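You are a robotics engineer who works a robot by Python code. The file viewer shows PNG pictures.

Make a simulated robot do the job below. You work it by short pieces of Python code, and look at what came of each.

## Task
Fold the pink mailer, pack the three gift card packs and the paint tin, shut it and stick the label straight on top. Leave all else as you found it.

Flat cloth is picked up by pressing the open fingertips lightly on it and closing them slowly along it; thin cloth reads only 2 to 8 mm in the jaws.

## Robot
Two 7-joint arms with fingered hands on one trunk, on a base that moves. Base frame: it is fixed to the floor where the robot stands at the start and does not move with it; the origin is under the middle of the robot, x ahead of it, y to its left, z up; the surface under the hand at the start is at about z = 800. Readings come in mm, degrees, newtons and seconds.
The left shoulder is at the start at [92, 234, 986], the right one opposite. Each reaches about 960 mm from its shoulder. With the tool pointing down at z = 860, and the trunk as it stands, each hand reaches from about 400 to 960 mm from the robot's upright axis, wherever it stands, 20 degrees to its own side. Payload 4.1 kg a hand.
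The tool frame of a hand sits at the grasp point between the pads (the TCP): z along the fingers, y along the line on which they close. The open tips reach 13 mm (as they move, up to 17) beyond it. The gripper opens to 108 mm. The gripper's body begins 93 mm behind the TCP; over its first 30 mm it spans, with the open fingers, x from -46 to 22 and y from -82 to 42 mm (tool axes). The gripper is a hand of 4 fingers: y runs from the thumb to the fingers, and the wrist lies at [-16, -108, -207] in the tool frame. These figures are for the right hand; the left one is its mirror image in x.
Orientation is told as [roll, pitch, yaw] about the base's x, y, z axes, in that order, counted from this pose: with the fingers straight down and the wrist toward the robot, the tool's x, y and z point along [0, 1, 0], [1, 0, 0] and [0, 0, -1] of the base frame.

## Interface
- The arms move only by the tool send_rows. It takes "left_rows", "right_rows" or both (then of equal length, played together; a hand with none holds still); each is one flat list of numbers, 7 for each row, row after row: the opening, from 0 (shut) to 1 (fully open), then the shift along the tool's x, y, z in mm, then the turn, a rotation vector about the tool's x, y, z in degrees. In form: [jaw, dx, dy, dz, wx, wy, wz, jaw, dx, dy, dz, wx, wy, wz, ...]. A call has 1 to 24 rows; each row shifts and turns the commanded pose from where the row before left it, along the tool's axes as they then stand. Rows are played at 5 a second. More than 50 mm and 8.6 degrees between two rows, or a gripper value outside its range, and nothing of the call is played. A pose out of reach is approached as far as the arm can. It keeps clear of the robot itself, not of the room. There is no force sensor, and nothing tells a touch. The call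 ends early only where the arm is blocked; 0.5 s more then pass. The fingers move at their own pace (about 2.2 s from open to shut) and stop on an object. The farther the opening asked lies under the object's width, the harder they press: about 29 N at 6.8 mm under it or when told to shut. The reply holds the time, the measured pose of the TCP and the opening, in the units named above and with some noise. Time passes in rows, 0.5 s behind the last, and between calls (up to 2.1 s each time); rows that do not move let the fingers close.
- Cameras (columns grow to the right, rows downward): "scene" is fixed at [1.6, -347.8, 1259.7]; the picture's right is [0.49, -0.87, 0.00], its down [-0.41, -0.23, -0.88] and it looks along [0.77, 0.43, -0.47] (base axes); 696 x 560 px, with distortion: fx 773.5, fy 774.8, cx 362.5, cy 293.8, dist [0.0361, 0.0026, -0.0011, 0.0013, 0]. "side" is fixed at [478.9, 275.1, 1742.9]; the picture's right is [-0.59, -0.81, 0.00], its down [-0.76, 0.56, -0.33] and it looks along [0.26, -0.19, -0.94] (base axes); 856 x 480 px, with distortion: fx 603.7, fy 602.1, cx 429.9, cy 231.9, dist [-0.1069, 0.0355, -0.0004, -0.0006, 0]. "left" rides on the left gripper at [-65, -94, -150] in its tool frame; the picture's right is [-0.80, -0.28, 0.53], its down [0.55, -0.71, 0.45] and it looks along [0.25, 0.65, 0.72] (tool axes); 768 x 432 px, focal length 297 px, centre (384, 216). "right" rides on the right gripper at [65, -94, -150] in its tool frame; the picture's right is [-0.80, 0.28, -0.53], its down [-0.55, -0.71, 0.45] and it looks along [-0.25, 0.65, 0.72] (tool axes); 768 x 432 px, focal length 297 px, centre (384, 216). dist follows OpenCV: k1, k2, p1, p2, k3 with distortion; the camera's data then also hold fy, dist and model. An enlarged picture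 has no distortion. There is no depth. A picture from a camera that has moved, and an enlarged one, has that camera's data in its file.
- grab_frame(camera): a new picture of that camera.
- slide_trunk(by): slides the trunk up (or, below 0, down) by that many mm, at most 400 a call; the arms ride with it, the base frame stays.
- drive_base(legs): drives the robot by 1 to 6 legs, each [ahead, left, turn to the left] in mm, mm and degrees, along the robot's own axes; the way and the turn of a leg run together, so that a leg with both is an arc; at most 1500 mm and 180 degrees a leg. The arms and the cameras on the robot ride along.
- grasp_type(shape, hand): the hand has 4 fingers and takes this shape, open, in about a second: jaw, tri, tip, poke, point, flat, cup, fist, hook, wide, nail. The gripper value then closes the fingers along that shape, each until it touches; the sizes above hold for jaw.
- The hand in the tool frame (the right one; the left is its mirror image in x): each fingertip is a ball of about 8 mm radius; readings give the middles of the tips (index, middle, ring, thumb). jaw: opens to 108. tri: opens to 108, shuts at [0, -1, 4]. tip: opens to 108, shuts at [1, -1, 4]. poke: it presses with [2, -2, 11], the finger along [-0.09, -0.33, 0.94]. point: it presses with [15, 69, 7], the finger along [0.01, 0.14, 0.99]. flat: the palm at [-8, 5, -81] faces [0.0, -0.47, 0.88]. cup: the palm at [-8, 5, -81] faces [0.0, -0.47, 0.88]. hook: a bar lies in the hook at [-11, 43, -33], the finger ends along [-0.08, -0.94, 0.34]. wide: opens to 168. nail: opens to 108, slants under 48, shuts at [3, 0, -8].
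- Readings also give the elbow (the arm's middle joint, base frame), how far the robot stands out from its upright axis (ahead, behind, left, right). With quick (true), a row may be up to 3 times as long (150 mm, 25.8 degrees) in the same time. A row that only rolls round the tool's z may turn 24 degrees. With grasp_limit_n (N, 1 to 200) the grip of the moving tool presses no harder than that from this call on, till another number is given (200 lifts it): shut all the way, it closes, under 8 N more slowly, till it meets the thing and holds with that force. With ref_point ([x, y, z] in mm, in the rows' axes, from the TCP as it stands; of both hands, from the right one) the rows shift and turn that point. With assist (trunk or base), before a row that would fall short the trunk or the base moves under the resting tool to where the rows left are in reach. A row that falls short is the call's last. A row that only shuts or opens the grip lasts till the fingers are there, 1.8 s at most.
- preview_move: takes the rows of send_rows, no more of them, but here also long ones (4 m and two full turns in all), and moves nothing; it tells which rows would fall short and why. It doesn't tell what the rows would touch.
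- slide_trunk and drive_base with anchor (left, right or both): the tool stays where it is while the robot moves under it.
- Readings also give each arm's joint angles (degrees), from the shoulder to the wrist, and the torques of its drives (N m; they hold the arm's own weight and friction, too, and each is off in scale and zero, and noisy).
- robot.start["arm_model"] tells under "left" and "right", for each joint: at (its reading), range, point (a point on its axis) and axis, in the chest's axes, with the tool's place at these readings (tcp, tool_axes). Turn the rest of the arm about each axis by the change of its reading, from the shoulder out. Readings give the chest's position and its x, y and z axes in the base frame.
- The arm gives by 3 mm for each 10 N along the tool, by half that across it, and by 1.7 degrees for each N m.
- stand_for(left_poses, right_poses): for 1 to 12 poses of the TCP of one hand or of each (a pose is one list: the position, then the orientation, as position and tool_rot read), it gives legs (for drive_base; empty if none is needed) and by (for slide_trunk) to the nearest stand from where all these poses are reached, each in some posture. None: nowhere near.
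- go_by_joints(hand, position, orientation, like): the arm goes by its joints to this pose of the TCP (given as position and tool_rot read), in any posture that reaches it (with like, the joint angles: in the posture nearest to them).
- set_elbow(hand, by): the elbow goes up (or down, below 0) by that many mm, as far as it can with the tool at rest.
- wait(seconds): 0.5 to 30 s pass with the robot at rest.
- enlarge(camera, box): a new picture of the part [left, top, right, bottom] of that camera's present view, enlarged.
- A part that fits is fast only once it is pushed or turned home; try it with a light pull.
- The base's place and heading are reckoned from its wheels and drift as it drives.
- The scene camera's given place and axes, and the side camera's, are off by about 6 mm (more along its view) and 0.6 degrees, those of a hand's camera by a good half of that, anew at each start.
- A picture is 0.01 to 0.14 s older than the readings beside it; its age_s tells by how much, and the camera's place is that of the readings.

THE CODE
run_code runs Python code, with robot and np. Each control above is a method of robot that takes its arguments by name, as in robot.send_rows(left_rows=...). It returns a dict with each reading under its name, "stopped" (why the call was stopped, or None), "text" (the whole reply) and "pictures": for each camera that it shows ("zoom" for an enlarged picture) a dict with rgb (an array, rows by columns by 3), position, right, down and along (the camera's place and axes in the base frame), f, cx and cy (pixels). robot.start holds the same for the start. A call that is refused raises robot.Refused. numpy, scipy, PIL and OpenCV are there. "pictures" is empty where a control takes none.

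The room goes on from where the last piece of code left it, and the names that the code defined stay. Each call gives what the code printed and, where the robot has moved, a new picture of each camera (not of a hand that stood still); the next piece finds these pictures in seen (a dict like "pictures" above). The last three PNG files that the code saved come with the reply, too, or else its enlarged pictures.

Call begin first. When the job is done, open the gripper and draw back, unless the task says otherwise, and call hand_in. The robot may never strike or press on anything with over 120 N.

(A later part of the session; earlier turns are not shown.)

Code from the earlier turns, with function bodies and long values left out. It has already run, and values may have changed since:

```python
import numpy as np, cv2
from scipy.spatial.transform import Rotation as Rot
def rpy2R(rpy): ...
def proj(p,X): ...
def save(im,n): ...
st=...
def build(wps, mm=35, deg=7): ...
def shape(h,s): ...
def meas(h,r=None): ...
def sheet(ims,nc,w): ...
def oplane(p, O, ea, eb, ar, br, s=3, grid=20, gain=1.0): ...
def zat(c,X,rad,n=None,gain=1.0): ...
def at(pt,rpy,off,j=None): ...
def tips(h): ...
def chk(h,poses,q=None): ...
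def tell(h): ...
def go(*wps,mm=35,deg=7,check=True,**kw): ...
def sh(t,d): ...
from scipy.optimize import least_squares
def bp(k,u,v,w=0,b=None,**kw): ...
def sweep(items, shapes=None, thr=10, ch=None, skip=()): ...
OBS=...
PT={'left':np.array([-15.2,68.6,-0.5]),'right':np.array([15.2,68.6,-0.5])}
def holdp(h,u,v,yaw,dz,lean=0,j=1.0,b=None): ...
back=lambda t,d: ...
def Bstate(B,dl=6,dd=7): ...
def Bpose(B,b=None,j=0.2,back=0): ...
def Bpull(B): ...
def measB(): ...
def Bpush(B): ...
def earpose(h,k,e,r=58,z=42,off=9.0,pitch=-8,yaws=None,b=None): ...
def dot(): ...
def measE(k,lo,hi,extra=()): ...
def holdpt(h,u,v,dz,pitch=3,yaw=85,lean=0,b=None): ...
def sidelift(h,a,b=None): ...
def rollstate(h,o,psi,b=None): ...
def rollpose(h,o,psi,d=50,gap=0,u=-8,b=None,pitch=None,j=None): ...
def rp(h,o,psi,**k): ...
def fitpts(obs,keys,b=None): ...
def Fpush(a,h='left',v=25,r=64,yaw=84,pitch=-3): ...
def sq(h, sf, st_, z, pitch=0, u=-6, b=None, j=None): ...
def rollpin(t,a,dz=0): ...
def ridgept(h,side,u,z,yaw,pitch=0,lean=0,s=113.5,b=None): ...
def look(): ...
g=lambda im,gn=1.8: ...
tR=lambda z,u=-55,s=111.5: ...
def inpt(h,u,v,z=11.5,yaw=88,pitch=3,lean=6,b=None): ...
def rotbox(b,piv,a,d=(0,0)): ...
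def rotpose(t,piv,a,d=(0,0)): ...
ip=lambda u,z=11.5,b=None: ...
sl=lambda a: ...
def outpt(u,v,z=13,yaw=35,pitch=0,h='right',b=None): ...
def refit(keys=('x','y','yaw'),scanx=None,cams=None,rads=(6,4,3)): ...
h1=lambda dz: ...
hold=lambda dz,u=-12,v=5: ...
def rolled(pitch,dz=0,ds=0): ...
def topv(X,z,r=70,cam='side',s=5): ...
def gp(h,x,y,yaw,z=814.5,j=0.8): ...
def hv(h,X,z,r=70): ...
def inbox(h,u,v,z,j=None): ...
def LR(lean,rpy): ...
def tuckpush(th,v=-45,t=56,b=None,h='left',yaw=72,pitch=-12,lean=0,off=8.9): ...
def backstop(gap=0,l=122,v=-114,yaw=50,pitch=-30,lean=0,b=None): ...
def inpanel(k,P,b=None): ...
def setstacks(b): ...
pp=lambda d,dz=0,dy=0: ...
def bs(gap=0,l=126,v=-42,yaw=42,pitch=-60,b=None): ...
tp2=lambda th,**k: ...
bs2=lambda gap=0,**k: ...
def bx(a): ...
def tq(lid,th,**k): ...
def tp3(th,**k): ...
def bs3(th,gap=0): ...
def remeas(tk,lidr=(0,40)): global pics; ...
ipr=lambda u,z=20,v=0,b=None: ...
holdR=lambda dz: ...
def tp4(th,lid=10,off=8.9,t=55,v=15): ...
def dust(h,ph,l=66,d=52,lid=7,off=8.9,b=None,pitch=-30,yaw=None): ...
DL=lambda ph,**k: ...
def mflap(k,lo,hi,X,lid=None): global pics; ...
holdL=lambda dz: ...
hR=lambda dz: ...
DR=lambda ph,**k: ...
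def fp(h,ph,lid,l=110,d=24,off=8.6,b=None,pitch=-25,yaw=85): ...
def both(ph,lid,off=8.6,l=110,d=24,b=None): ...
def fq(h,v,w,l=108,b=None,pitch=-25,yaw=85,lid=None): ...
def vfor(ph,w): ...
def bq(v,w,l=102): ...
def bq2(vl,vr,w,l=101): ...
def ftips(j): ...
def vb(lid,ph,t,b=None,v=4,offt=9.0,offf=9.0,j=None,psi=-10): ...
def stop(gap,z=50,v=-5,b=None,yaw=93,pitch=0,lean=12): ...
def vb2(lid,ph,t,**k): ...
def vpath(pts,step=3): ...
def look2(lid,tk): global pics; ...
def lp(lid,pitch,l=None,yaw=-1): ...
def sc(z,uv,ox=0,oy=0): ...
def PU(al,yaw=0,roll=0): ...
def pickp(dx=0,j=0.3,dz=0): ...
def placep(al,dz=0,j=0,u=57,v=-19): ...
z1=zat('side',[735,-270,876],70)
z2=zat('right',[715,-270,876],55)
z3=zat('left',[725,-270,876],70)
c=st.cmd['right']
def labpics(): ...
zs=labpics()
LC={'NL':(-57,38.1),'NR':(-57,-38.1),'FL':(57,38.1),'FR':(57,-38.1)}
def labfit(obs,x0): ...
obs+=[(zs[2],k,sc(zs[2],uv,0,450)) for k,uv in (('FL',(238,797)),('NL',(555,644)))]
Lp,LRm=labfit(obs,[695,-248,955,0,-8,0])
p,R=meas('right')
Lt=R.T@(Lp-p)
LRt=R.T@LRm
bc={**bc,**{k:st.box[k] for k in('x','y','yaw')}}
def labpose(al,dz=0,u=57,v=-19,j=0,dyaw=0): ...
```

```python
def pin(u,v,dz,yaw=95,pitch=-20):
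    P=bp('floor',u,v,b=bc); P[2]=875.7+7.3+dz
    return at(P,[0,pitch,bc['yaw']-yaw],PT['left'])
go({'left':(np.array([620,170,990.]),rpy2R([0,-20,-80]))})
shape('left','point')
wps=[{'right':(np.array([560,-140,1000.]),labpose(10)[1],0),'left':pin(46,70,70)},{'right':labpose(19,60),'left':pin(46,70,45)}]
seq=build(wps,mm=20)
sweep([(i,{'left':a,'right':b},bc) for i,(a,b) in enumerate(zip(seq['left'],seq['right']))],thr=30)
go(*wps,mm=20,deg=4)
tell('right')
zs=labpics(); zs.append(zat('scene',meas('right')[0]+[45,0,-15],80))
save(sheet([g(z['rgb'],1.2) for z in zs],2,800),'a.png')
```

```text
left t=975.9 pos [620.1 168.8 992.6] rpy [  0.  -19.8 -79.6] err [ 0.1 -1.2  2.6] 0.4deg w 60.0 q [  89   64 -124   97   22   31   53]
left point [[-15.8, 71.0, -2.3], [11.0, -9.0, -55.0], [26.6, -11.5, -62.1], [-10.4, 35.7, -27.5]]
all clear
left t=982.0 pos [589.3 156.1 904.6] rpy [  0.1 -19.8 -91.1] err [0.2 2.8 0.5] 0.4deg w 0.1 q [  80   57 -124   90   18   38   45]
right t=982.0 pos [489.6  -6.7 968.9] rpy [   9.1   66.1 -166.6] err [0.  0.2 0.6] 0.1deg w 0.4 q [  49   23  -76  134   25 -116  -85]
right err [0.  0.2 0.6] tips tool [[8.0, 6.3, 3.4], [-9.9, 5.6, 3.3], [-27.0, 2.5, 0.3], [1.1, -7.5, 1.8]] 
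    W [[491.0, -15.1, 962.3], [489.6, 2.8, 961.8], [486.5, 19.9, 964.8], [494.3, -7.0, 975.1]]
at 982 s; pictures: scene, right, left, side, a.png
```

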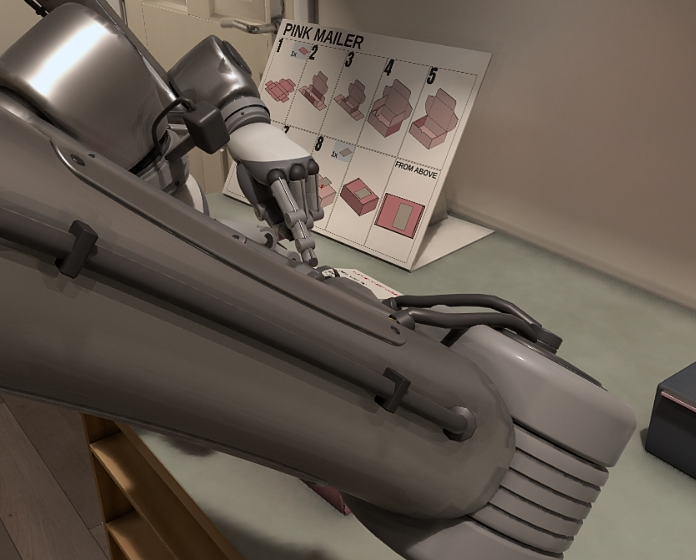

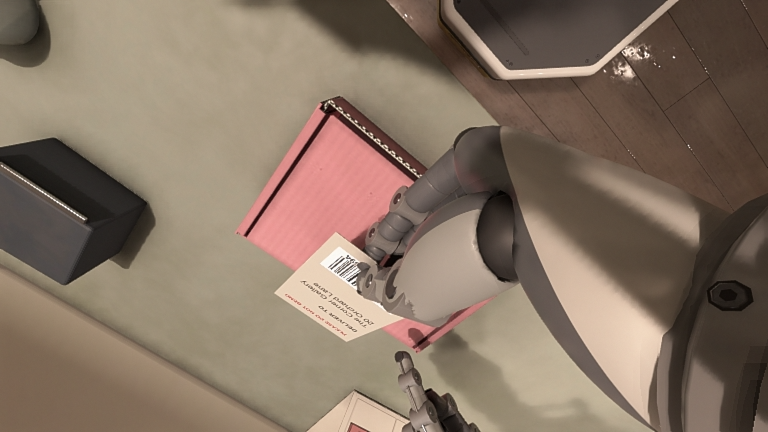

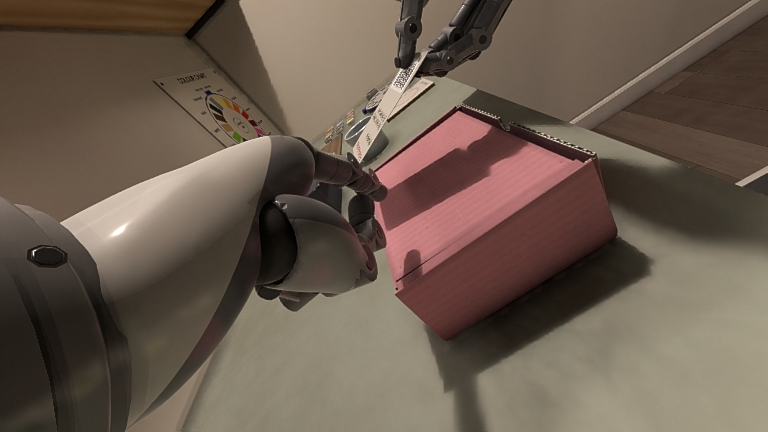

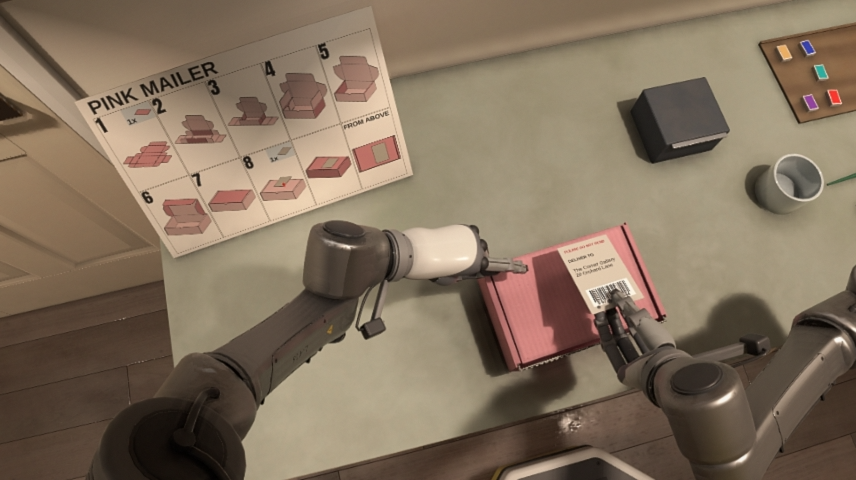

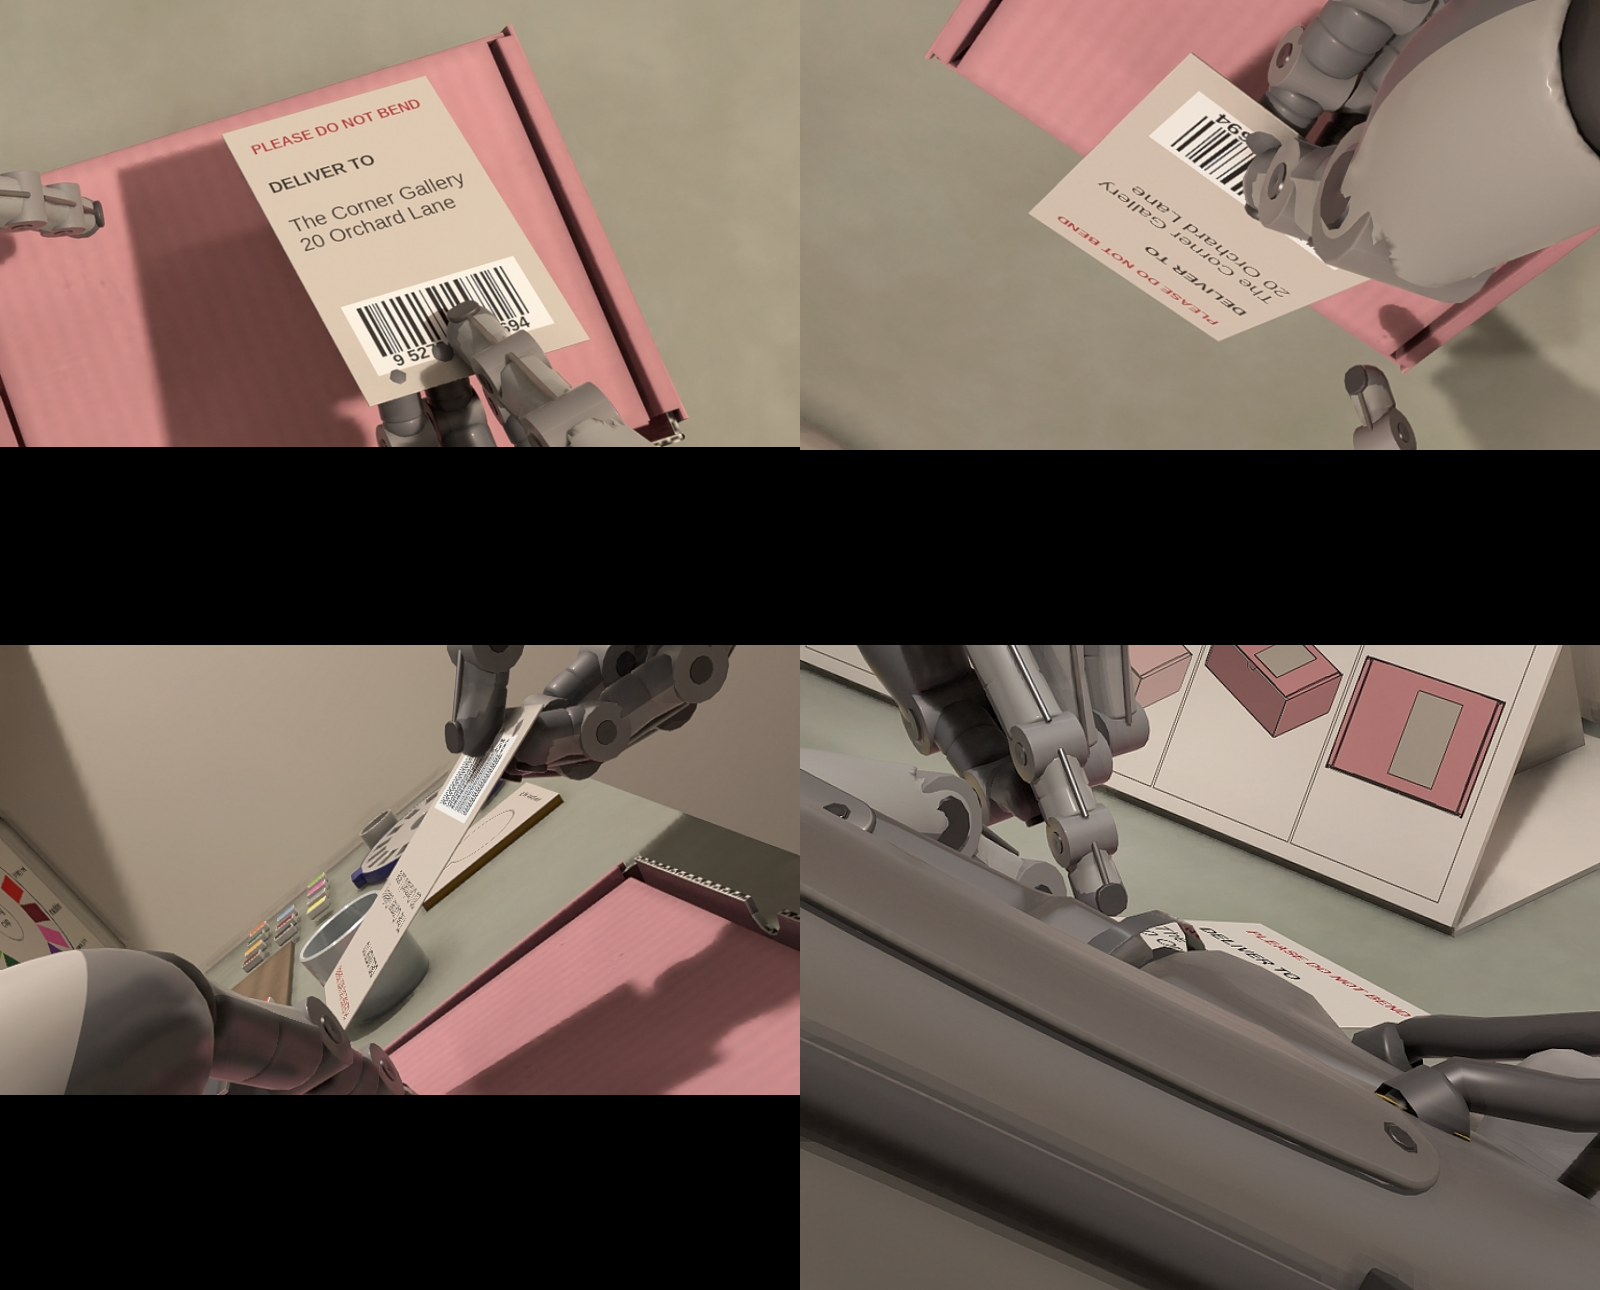

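```python
obs=[(zs[0],k,sc(zs[0],uv)) for k,uv in (('FL',(223,134)),('FR',(426,76)),('NR',(588,340)),('NL',(371,405)))]
obs+=[(zs[1],k,sc(zs[1],uv,800)) for k,uv in (('NR',(1191,53)),('FR',(1028,213)),('FL',(1219,341)))]
obs+=[(zs[2],k,sc(zs[2],uv,0,645)) for k,uv in (('FL',(345,1031)),('NL',(544,703)),('FR',(324,990)))]
Lp,LRm=labfit(obs,[535,0,955,0,19,3.6])
p,R=meas('right'); Lt=R.T@(Lp-p); LRt=R.T@LRm; print('in tool',Lt,LRt.round(3).tolist())
for k in LC: print(k,inpanel('floor',Lp+LRm@np.array([*LC[k],0]),bc))
zt=zat('side',bp('floor',0,0,74,b=bc),110)
a=np.radians(bc['yaw']); eu=np.array([np.cos(a),np.sin(a),0]); ev=np.array([-np.sin(a),np.cos(a),0])
O=np.array([bc['x'],bc['y'],875.7])
save(oplane(zt,O,-ev,-eu,(-135,135),(-100,100),s=4,grid=20,gain=1.3),'a.png')
for al in (17,19,21): print(al,end=' '); sweep([('place',{'right':labpose(al)},bc),('open',{'right':labpose(al,j=0.08)},bc)],shapes={'right':'jaw'},thr=8)
```

```text
label [534.4  -3.1 954.1   1.1  20.1   3.7] res mm 5.0 2.02
in tool [-0.6 -4.4 47.1] [[0.0, -0.996, 0.088], [-0.061, -0.088, -0.994], [0.998, -0.005, -0.061]]
NL [-50.9  18.2 172.9]
NR [-51.2 -58.  171.6]
FL [ 56.2  18.4 133.8]
FR [ 55.9 -57.8 132.5]
17 r:middle2/F -0@open; r:middle1/F -0@open; r:ring2/F 1@open; r:middle2/tuck 2@open; r:middle2/lid 2@open; r:ring1/F 2@open; r:middletip/lid 3@open; r:ring2/tuck 3@open; r:ring2/lid 3@open; r:ringtip/lid 4@open; r:middletip/tuck 6@open; r:ringtip/tuck 6@open; r:middle1/tuck 8@open; r:middle1/lid 8@open
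19 r:middle1/F 4@open; r:middle2/F 4@open; r:ring2/F 6@open; r:ring1/F 6@open; r:middle2/tuck 6@open; r:middle2/lid 6@open; r:middletip/lid 7@open; r:ring2/tuck 8@open; r:ring2/lid 8@open
21 all clear
at 982 s; pictures: a.png
```

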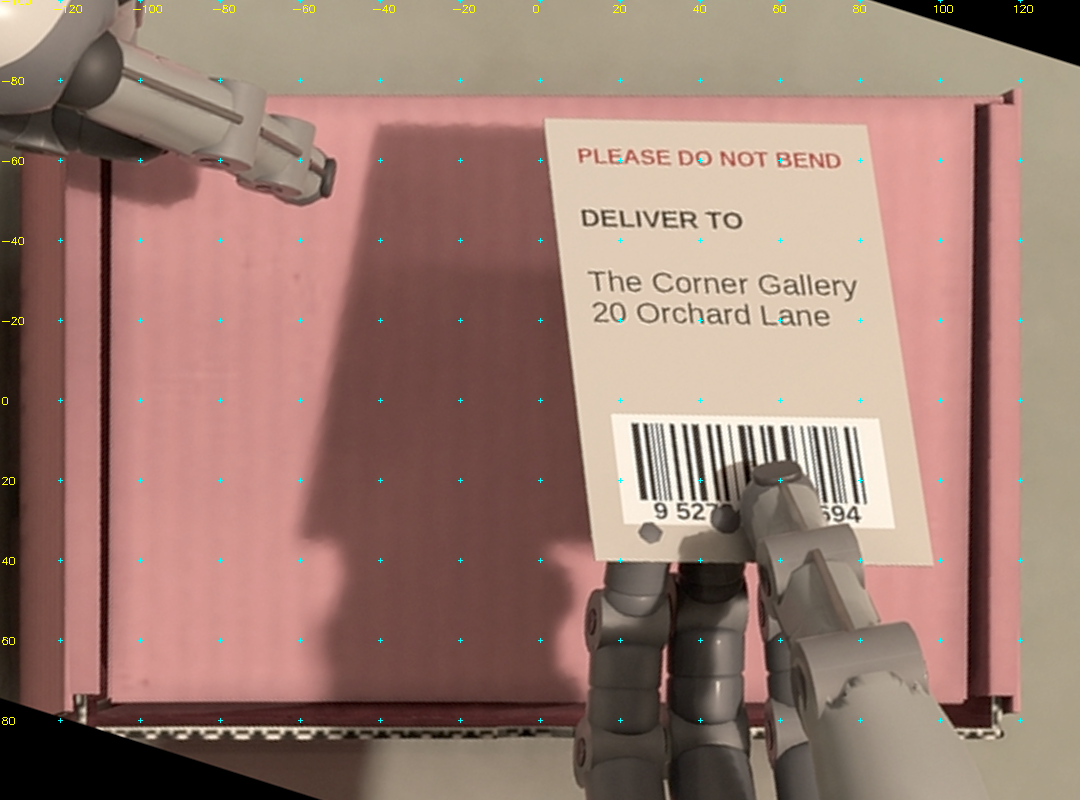

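```python
for z,k,uv in obs:
    X=Lp+LRm@np.array([*LC[k],0]); d=abs((X-z['position'])@z['along']); print(z['cam'],k,((proj(z,X)[0]-uv)*d/z['f']).round(1))
def labov(z,Lp,LRm):
    im=g(z['rgb'],1.2).copy()
    for k in LC:
        u,v=proj(z,Lp+LRm@np.array([*LC[k],0]))[0]; cv2.circle(im,(int(u),int(v)),3,(0,255,255),1); cv2.putText(im,k,(int(u)+4,int(v)),0,0.4,(0,255,255),1)
    return im
save(sheet([labov(z,Lp,LRm) for z in zs],2,800),'a.png')
print(zs[2]['position'],zs[2]['rgb'].shape)
```

```text
side FL [-1.2  0.7]
side FR [-0.8 -0.5]
side NR [ 1.  -0.5]
side NL [-0.3  1.1]
right NR [ 0.1 -2.3]
right FR [ 1.  -1.8]
right FL [ 1.5 -2.3]
left FL [-5.   4.3]
left NL [-0.8 -1.8]
left FR [-1.8 -2.9]
[ 525.1  295.1 1015. ] (432, 768, 3)
at 982 s; pictures: a.png
```

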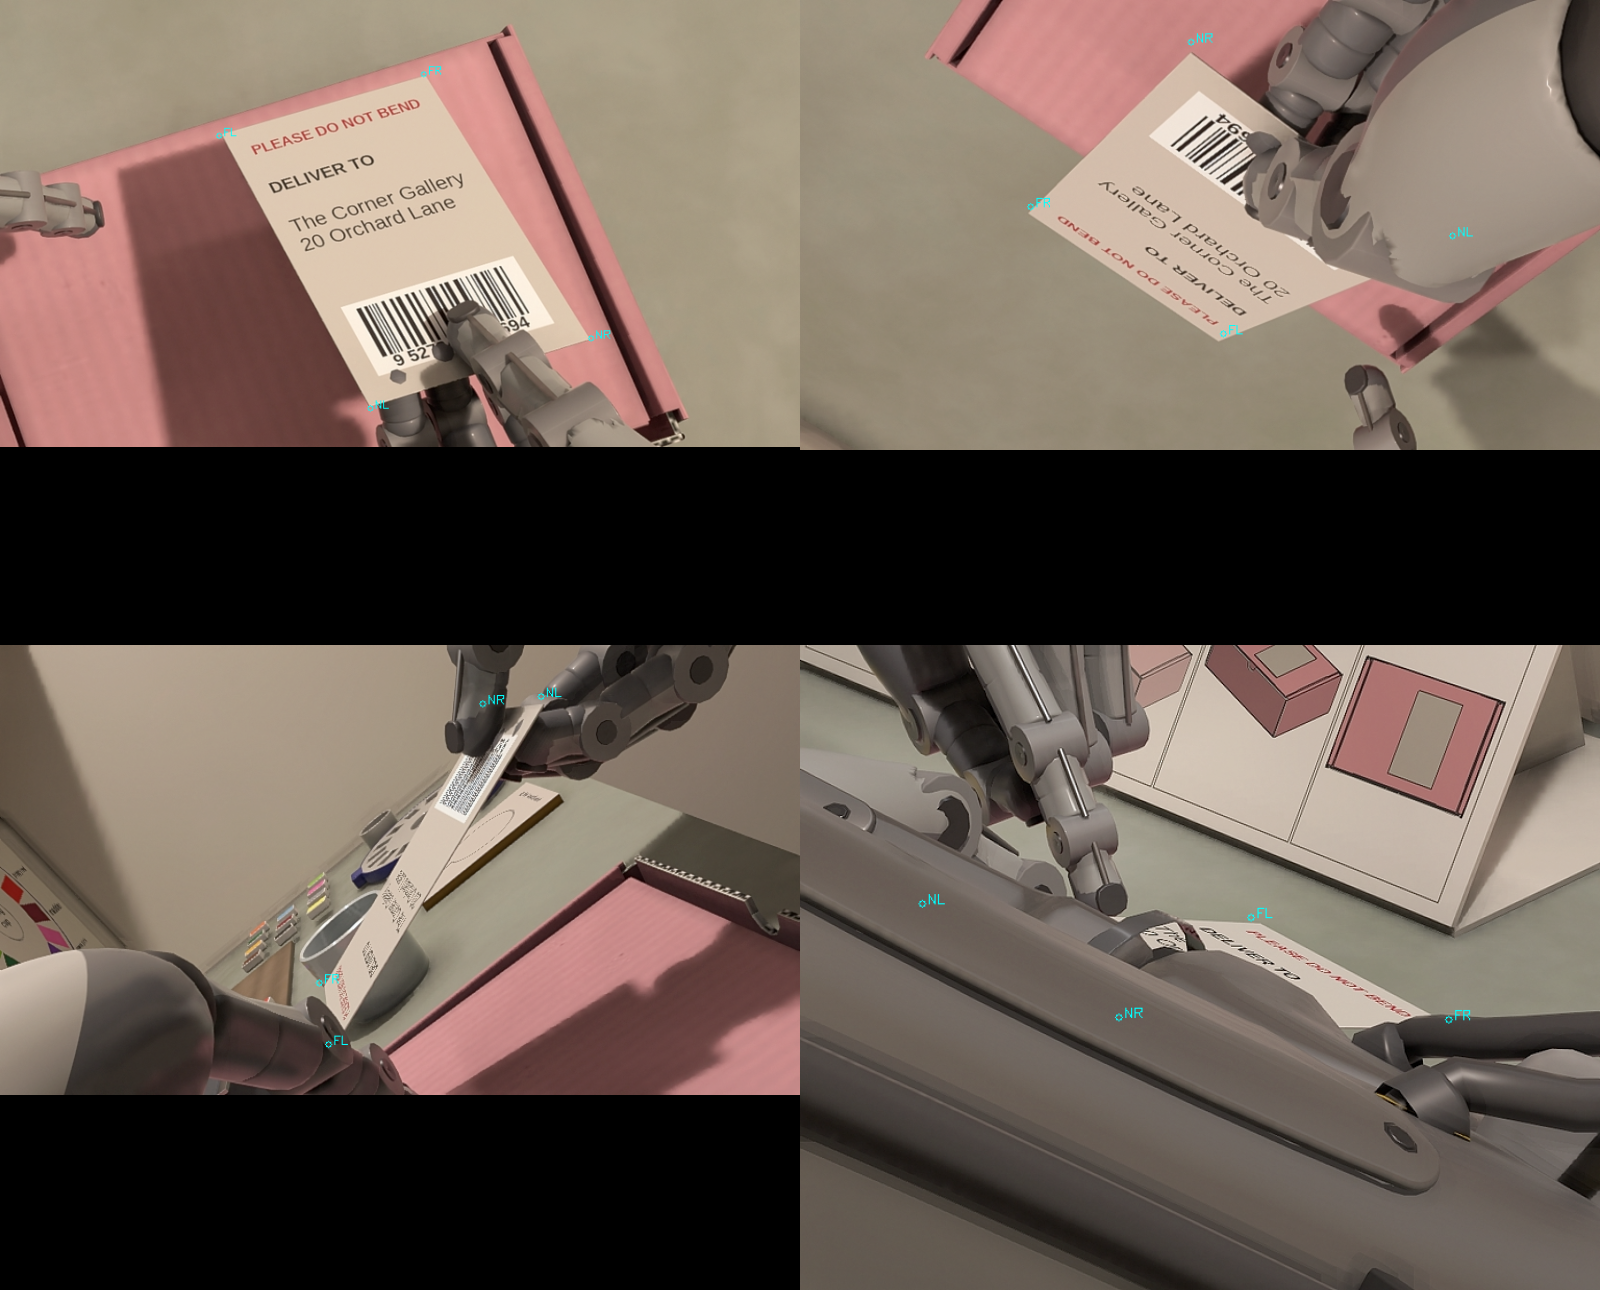

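```python
obs=[o for o in obs if not(o[0]['cam']=='left' and o[1]=='FL')]
Lp,LRm=labfit(obs,[535,0,955,0,19,3.6])
p,R=meas('right'); Lt=R.T@(Lp-p); LRt=R.T@LRm
AL=19.5
go({'right':labpose(AL,25),'left':pin(46,60,50,pitch=-12),'mm':10},{'right':labpose(AL,8),'mm':5})
tell('right')
zs=labpics()
zt=zat('side',bp('floor',0,0,74,b=bc),110)
save(sheet([labov(z,*(lambda p,R:(p+R@Lt,R@LRt))(*meas('right'))) for z in zs],2,800),'a.png')
save(oplane(zt,O,-ev,-eu,(-135,135),(-100,100),s=4,grid=20,gain=1.3),'b.png')
```

```text
label [535.4  -2.9 953.6   1.8  19.7   3.5] res mm 2.3 1.27
left t=984.1 pos [589.5 149.5 917.9] rpy [  0.  -12.  -91.4] err [-0.3  3.4 -0.3] 0.0deg w 0.1 q [  88   55 -129   93   15   33   52]
right t=984.1 pos [491.   -6.6 917.5] rpy [  13.    65.9 -162. ] err [ 1.6 -0.7 -0.3] 0.4deg w 0.2 q [  53   25  -87  130   24 -107  -79]
right err [ 1.6 -0.7 -0.3] tips tool [[8.6, 5.7, 4.0], [-9.9, 5.6, 3.3], [-27.0, 2.5, 0.3], [1.1, -7.5, 1.8]] 
    W [[493.3, -15.6, 911.5], [490.8, 2.7, 910.2], [487.4, 19.9, 912.6], [495.7, -6.6, 923.7]]
at 984 s; pictures: scene, right, left, side, a.png, b.png
```

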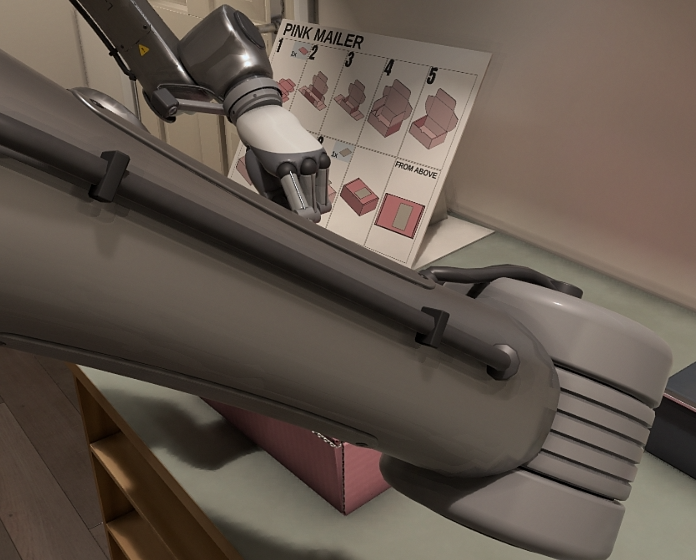

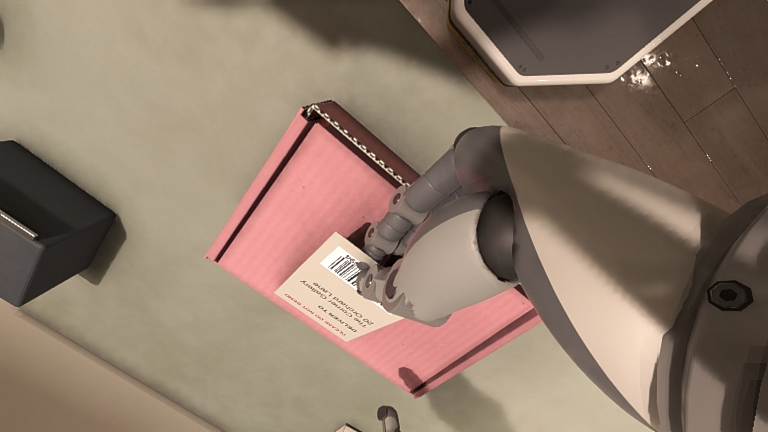

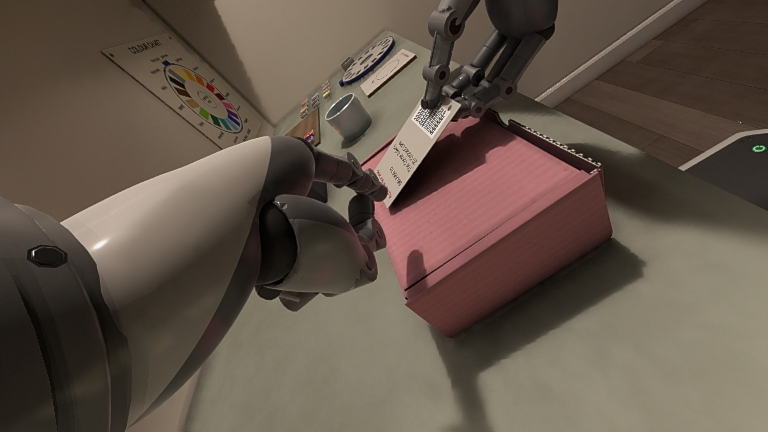

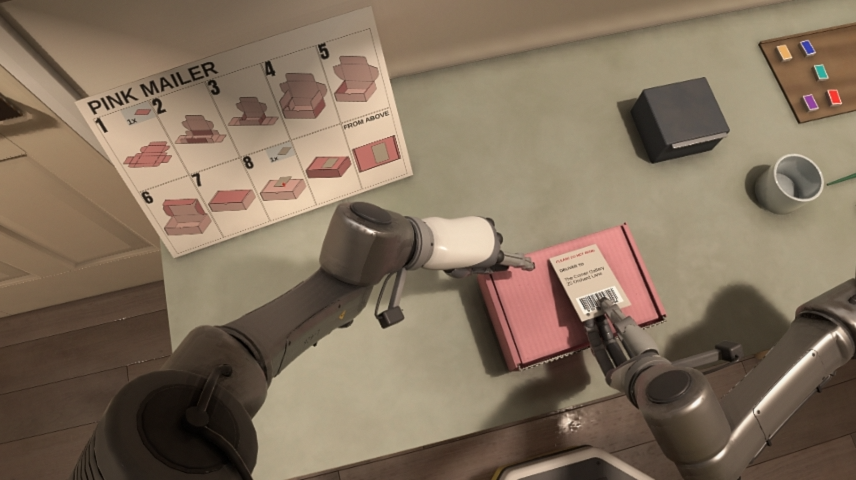

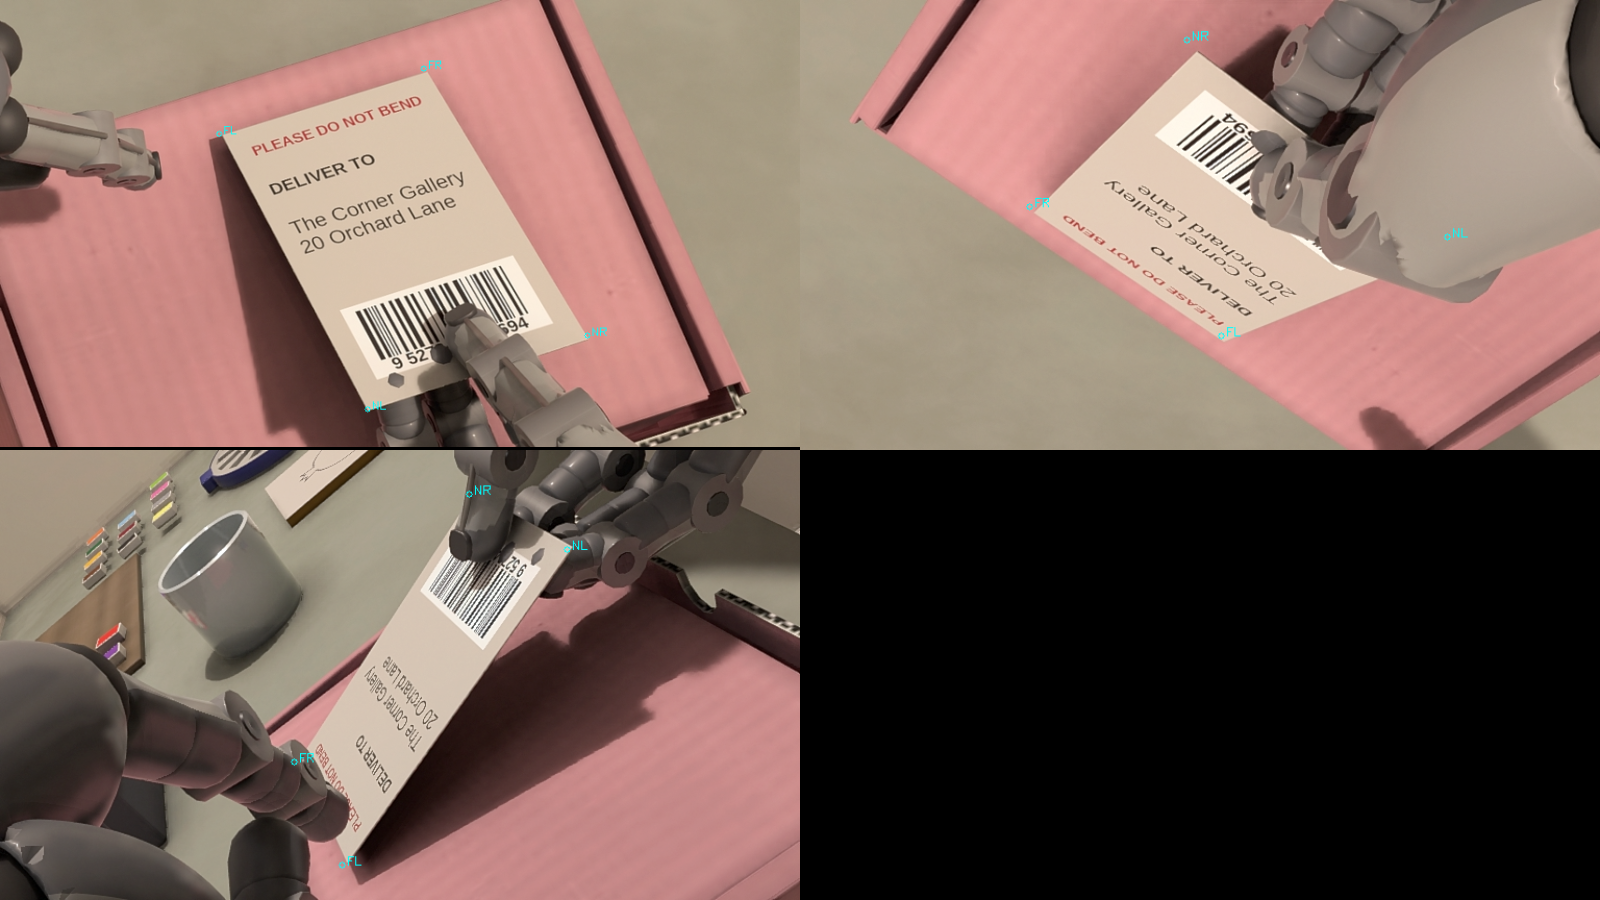

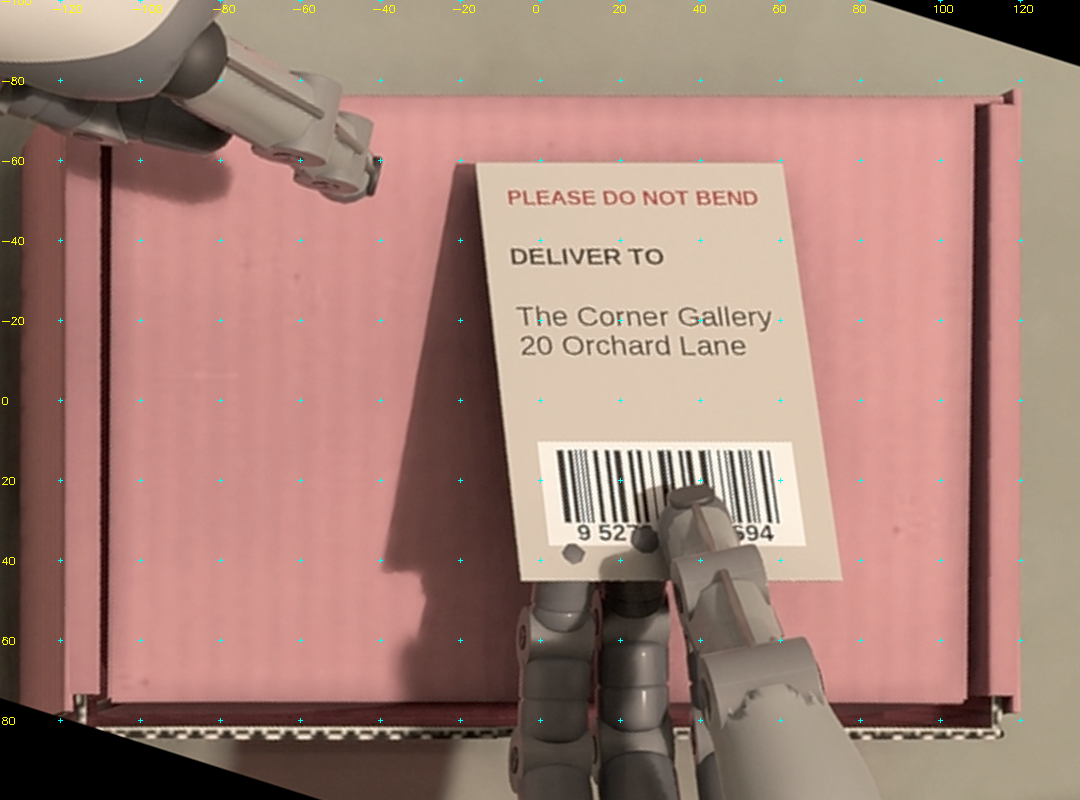

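```python
c=st.cmd['right']
CP=np.array([0.3,-3.0,0.3])
go({'right':sh(c,[0,0,-4]),'left':sh(pin(54,-19,22,pitch=-12),CP),'mm':14},{'right':sh(c,[0,0,-7]),'n':3})
tell('right'); tell('left')
zs=[zat('side',bp('floor',45,-10,76,b=bc),45),zat('right',bp('floor',45,-19,76,b=bc),55),zat('left',bp('floor',45,-5,76,b=bc),45)]
save(sheet([g(z['rgb'],1.2) for z in zs],2,800),'a.png')
zt=zat('side',bp('floor',0,0,74,b=bc),110)
save(oplane(zt,O,-ev,-eu,(-135,135),(-100,100),s=4,grid=20,gain=1.3),'b.png')
```

```text
left t=986.6 pos [604.9  67.5 891.4] rpy [  0.  -12.  -91.3] err [2.  2.7 0.9] 0.1deg w 0.1 q [  86   45 -125   89   17   27   54]
right t=986.6 pos [488.9  -4.9 912.5] rpy [  12.9   65.9 -162.1] err [-0.5  1.   1.7] 0.4deg w 0.2 q [  53   25  -88  129   23 -106  -79]
right err [-0.5  1.   1.7] tips tool [[8.6, 5.7, 4.0], [-9.9, 5.6, 3.3], [-27.0, 2.5, 0.3], [1.1, -7.5, 1.8]] 
    W [[491.3, -13.9, 906.5], [488.7, 4.4, 905.2], [485.4, 21.5, 907.6], [493.6, -5.0, 918.7]]
left err [2.  2.7 0.9] tips tool [[-15.7, 68.1, 0.0], [11.1, -8.0, -61.3], [26.9, -11.3, -68.4], [-10.9, 34.0, -29.6]] 
    W [[587.7, 1.2, 905.6], [616.5, 87.8, 949.7], [632.4, 92.1, 956.0], [593.4, 40.6, 927.4]]
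at 987 s; pictures: scene, right, left, side, a.png, b.png
```

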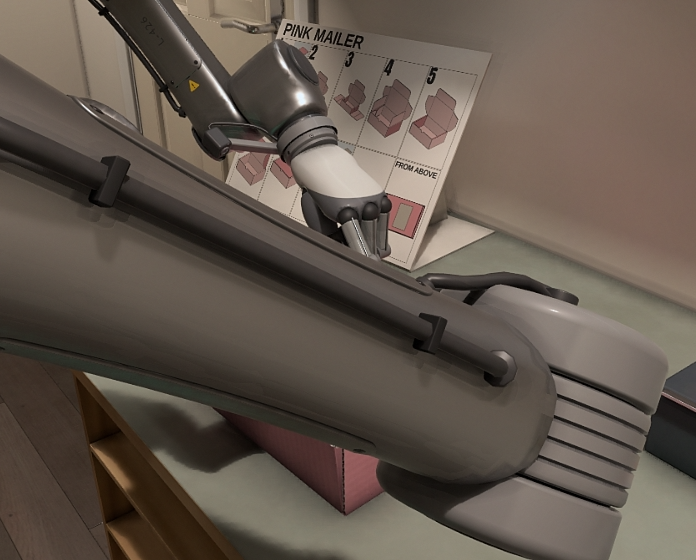

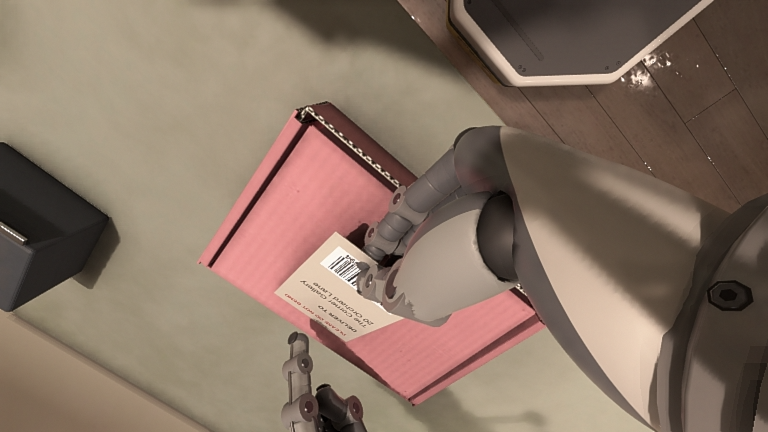

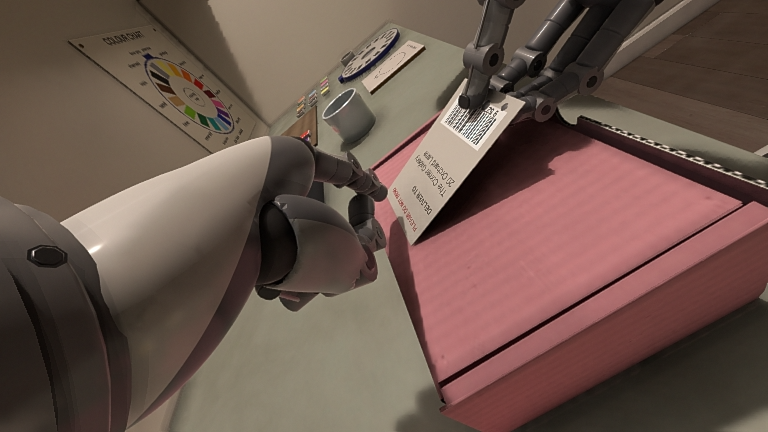

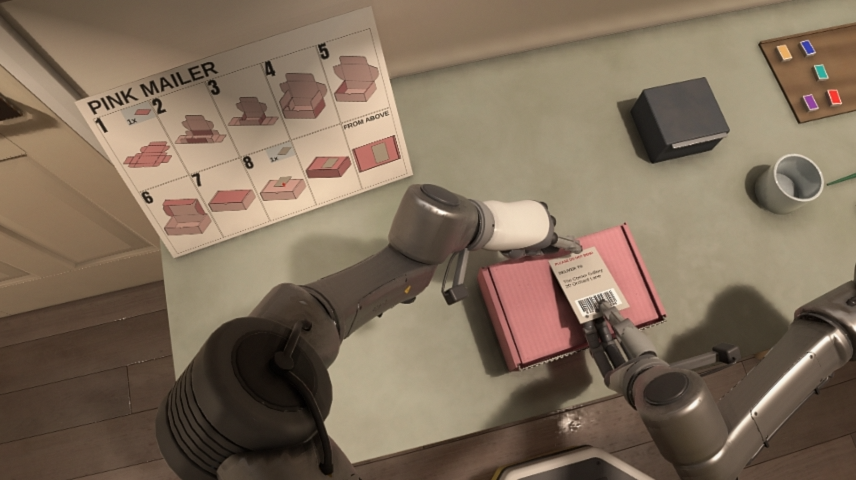

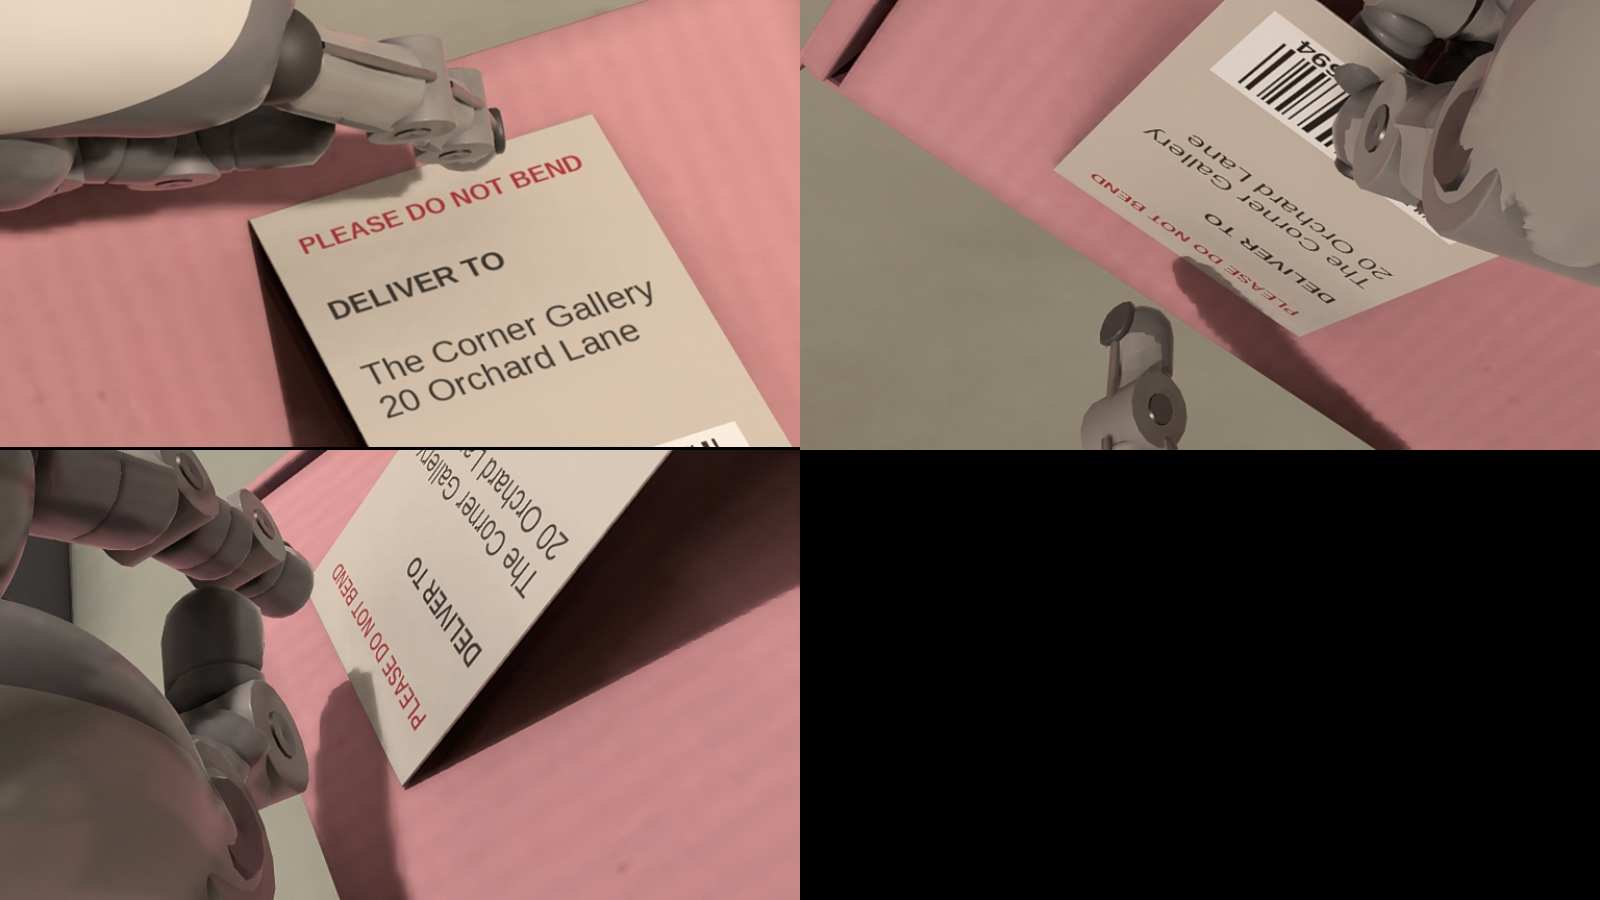

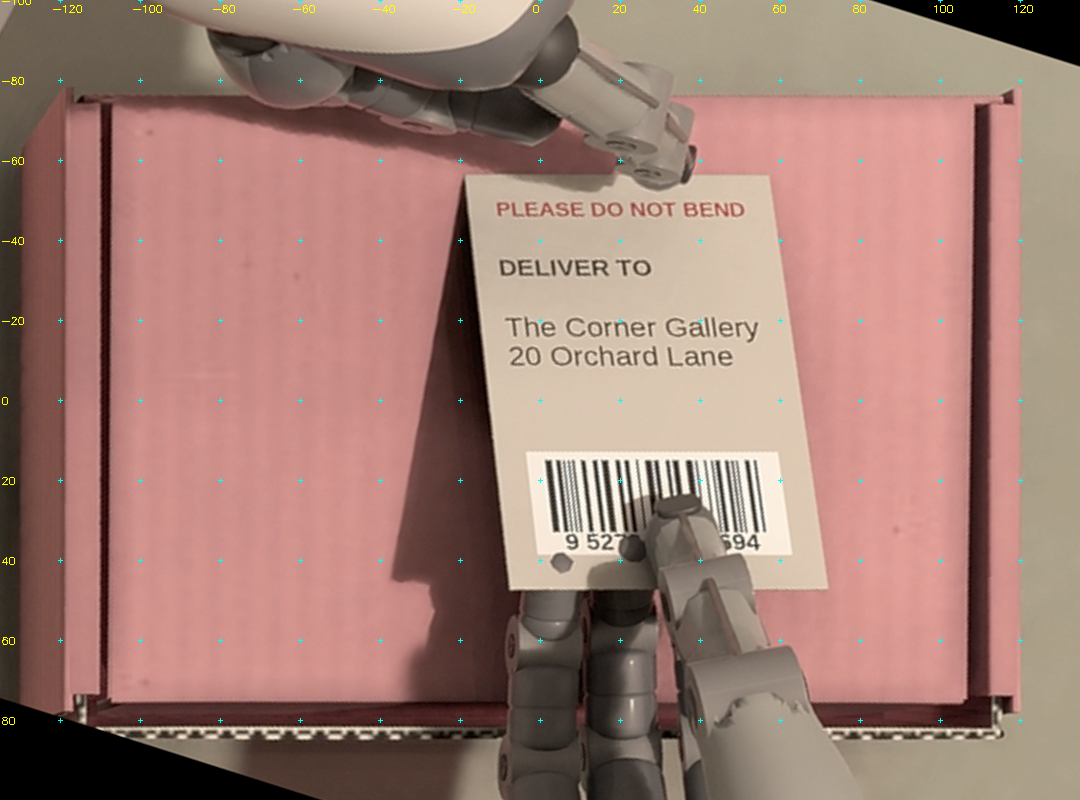

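```python
CP=np.array([-1.0,-3.0,0.0])
go({'right':sh(st.cmd['right'],[0.3,0,-1.2]),'left':sh(pin(50.5,-19,8,pitch=-12),CP),'mm':5},{'left':sh(pin(50.5,-19,1.2,pitch=-12),CP),'mm':2})
tell('right'); tell('left'); print(inpanel('floor',tips('left')[0],bc))
zs=[zat('side',bp('floor',45,-10,76,b=bc),45),zat('right',bp('floor',45,-19,76,b=bc),45),zat('left',bp('floor',45,-15,76,b=bc),35)]
save(sheet([g(z['rgb'],1.2) for z in zs],2,800),'a.png')
```

```text
left t=988.7 pos [598.6  67.7 870.8] rpy [ -0.1 -12.2 -91.2] err [0.4 3.2 1.4] 0.3deg w 0.1 q [  84   44 -125   88   20   27   50]
right t=988.7 pos [490.1  -5.7 910.5] rpy [  12.9   65.9 -162.1] err [0.4 0.2 0.9] 0.4deg w 0.2 q [  53   25  -88  129   23 -106  -79]
right err [0.4 0.2 0.9] tips tool [[8.6, 5.7, 4.0], [-9.9, 5.6, 3.3], [-27.0, 2.5, 0.3], [1.1, -7.5, 1.8]] 
    W [[492.5, -14.7, 904.5], [489.9, 3.6, 903.2], [486.6, 20.7, 905.6], [494.8, -5.8, 916.7]]
left err [0.4 3.2 1.4] tips tool [[-15.1, 69.2, -0.4], [11.1, -8.0, -61.3], [26.9, -11.3, -68.4], [-10.9, 34.0, -29.6]] 
    W [[582.1, 0.5, 885.8], [610.2, 88.2, 929.0], [626.1, 92.6, 935.2], [587.2, 41.0, 906.9]]
[ 50.2 -19.3  84.5]
at 989 s; pictures: scene, left, side, a.png
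```

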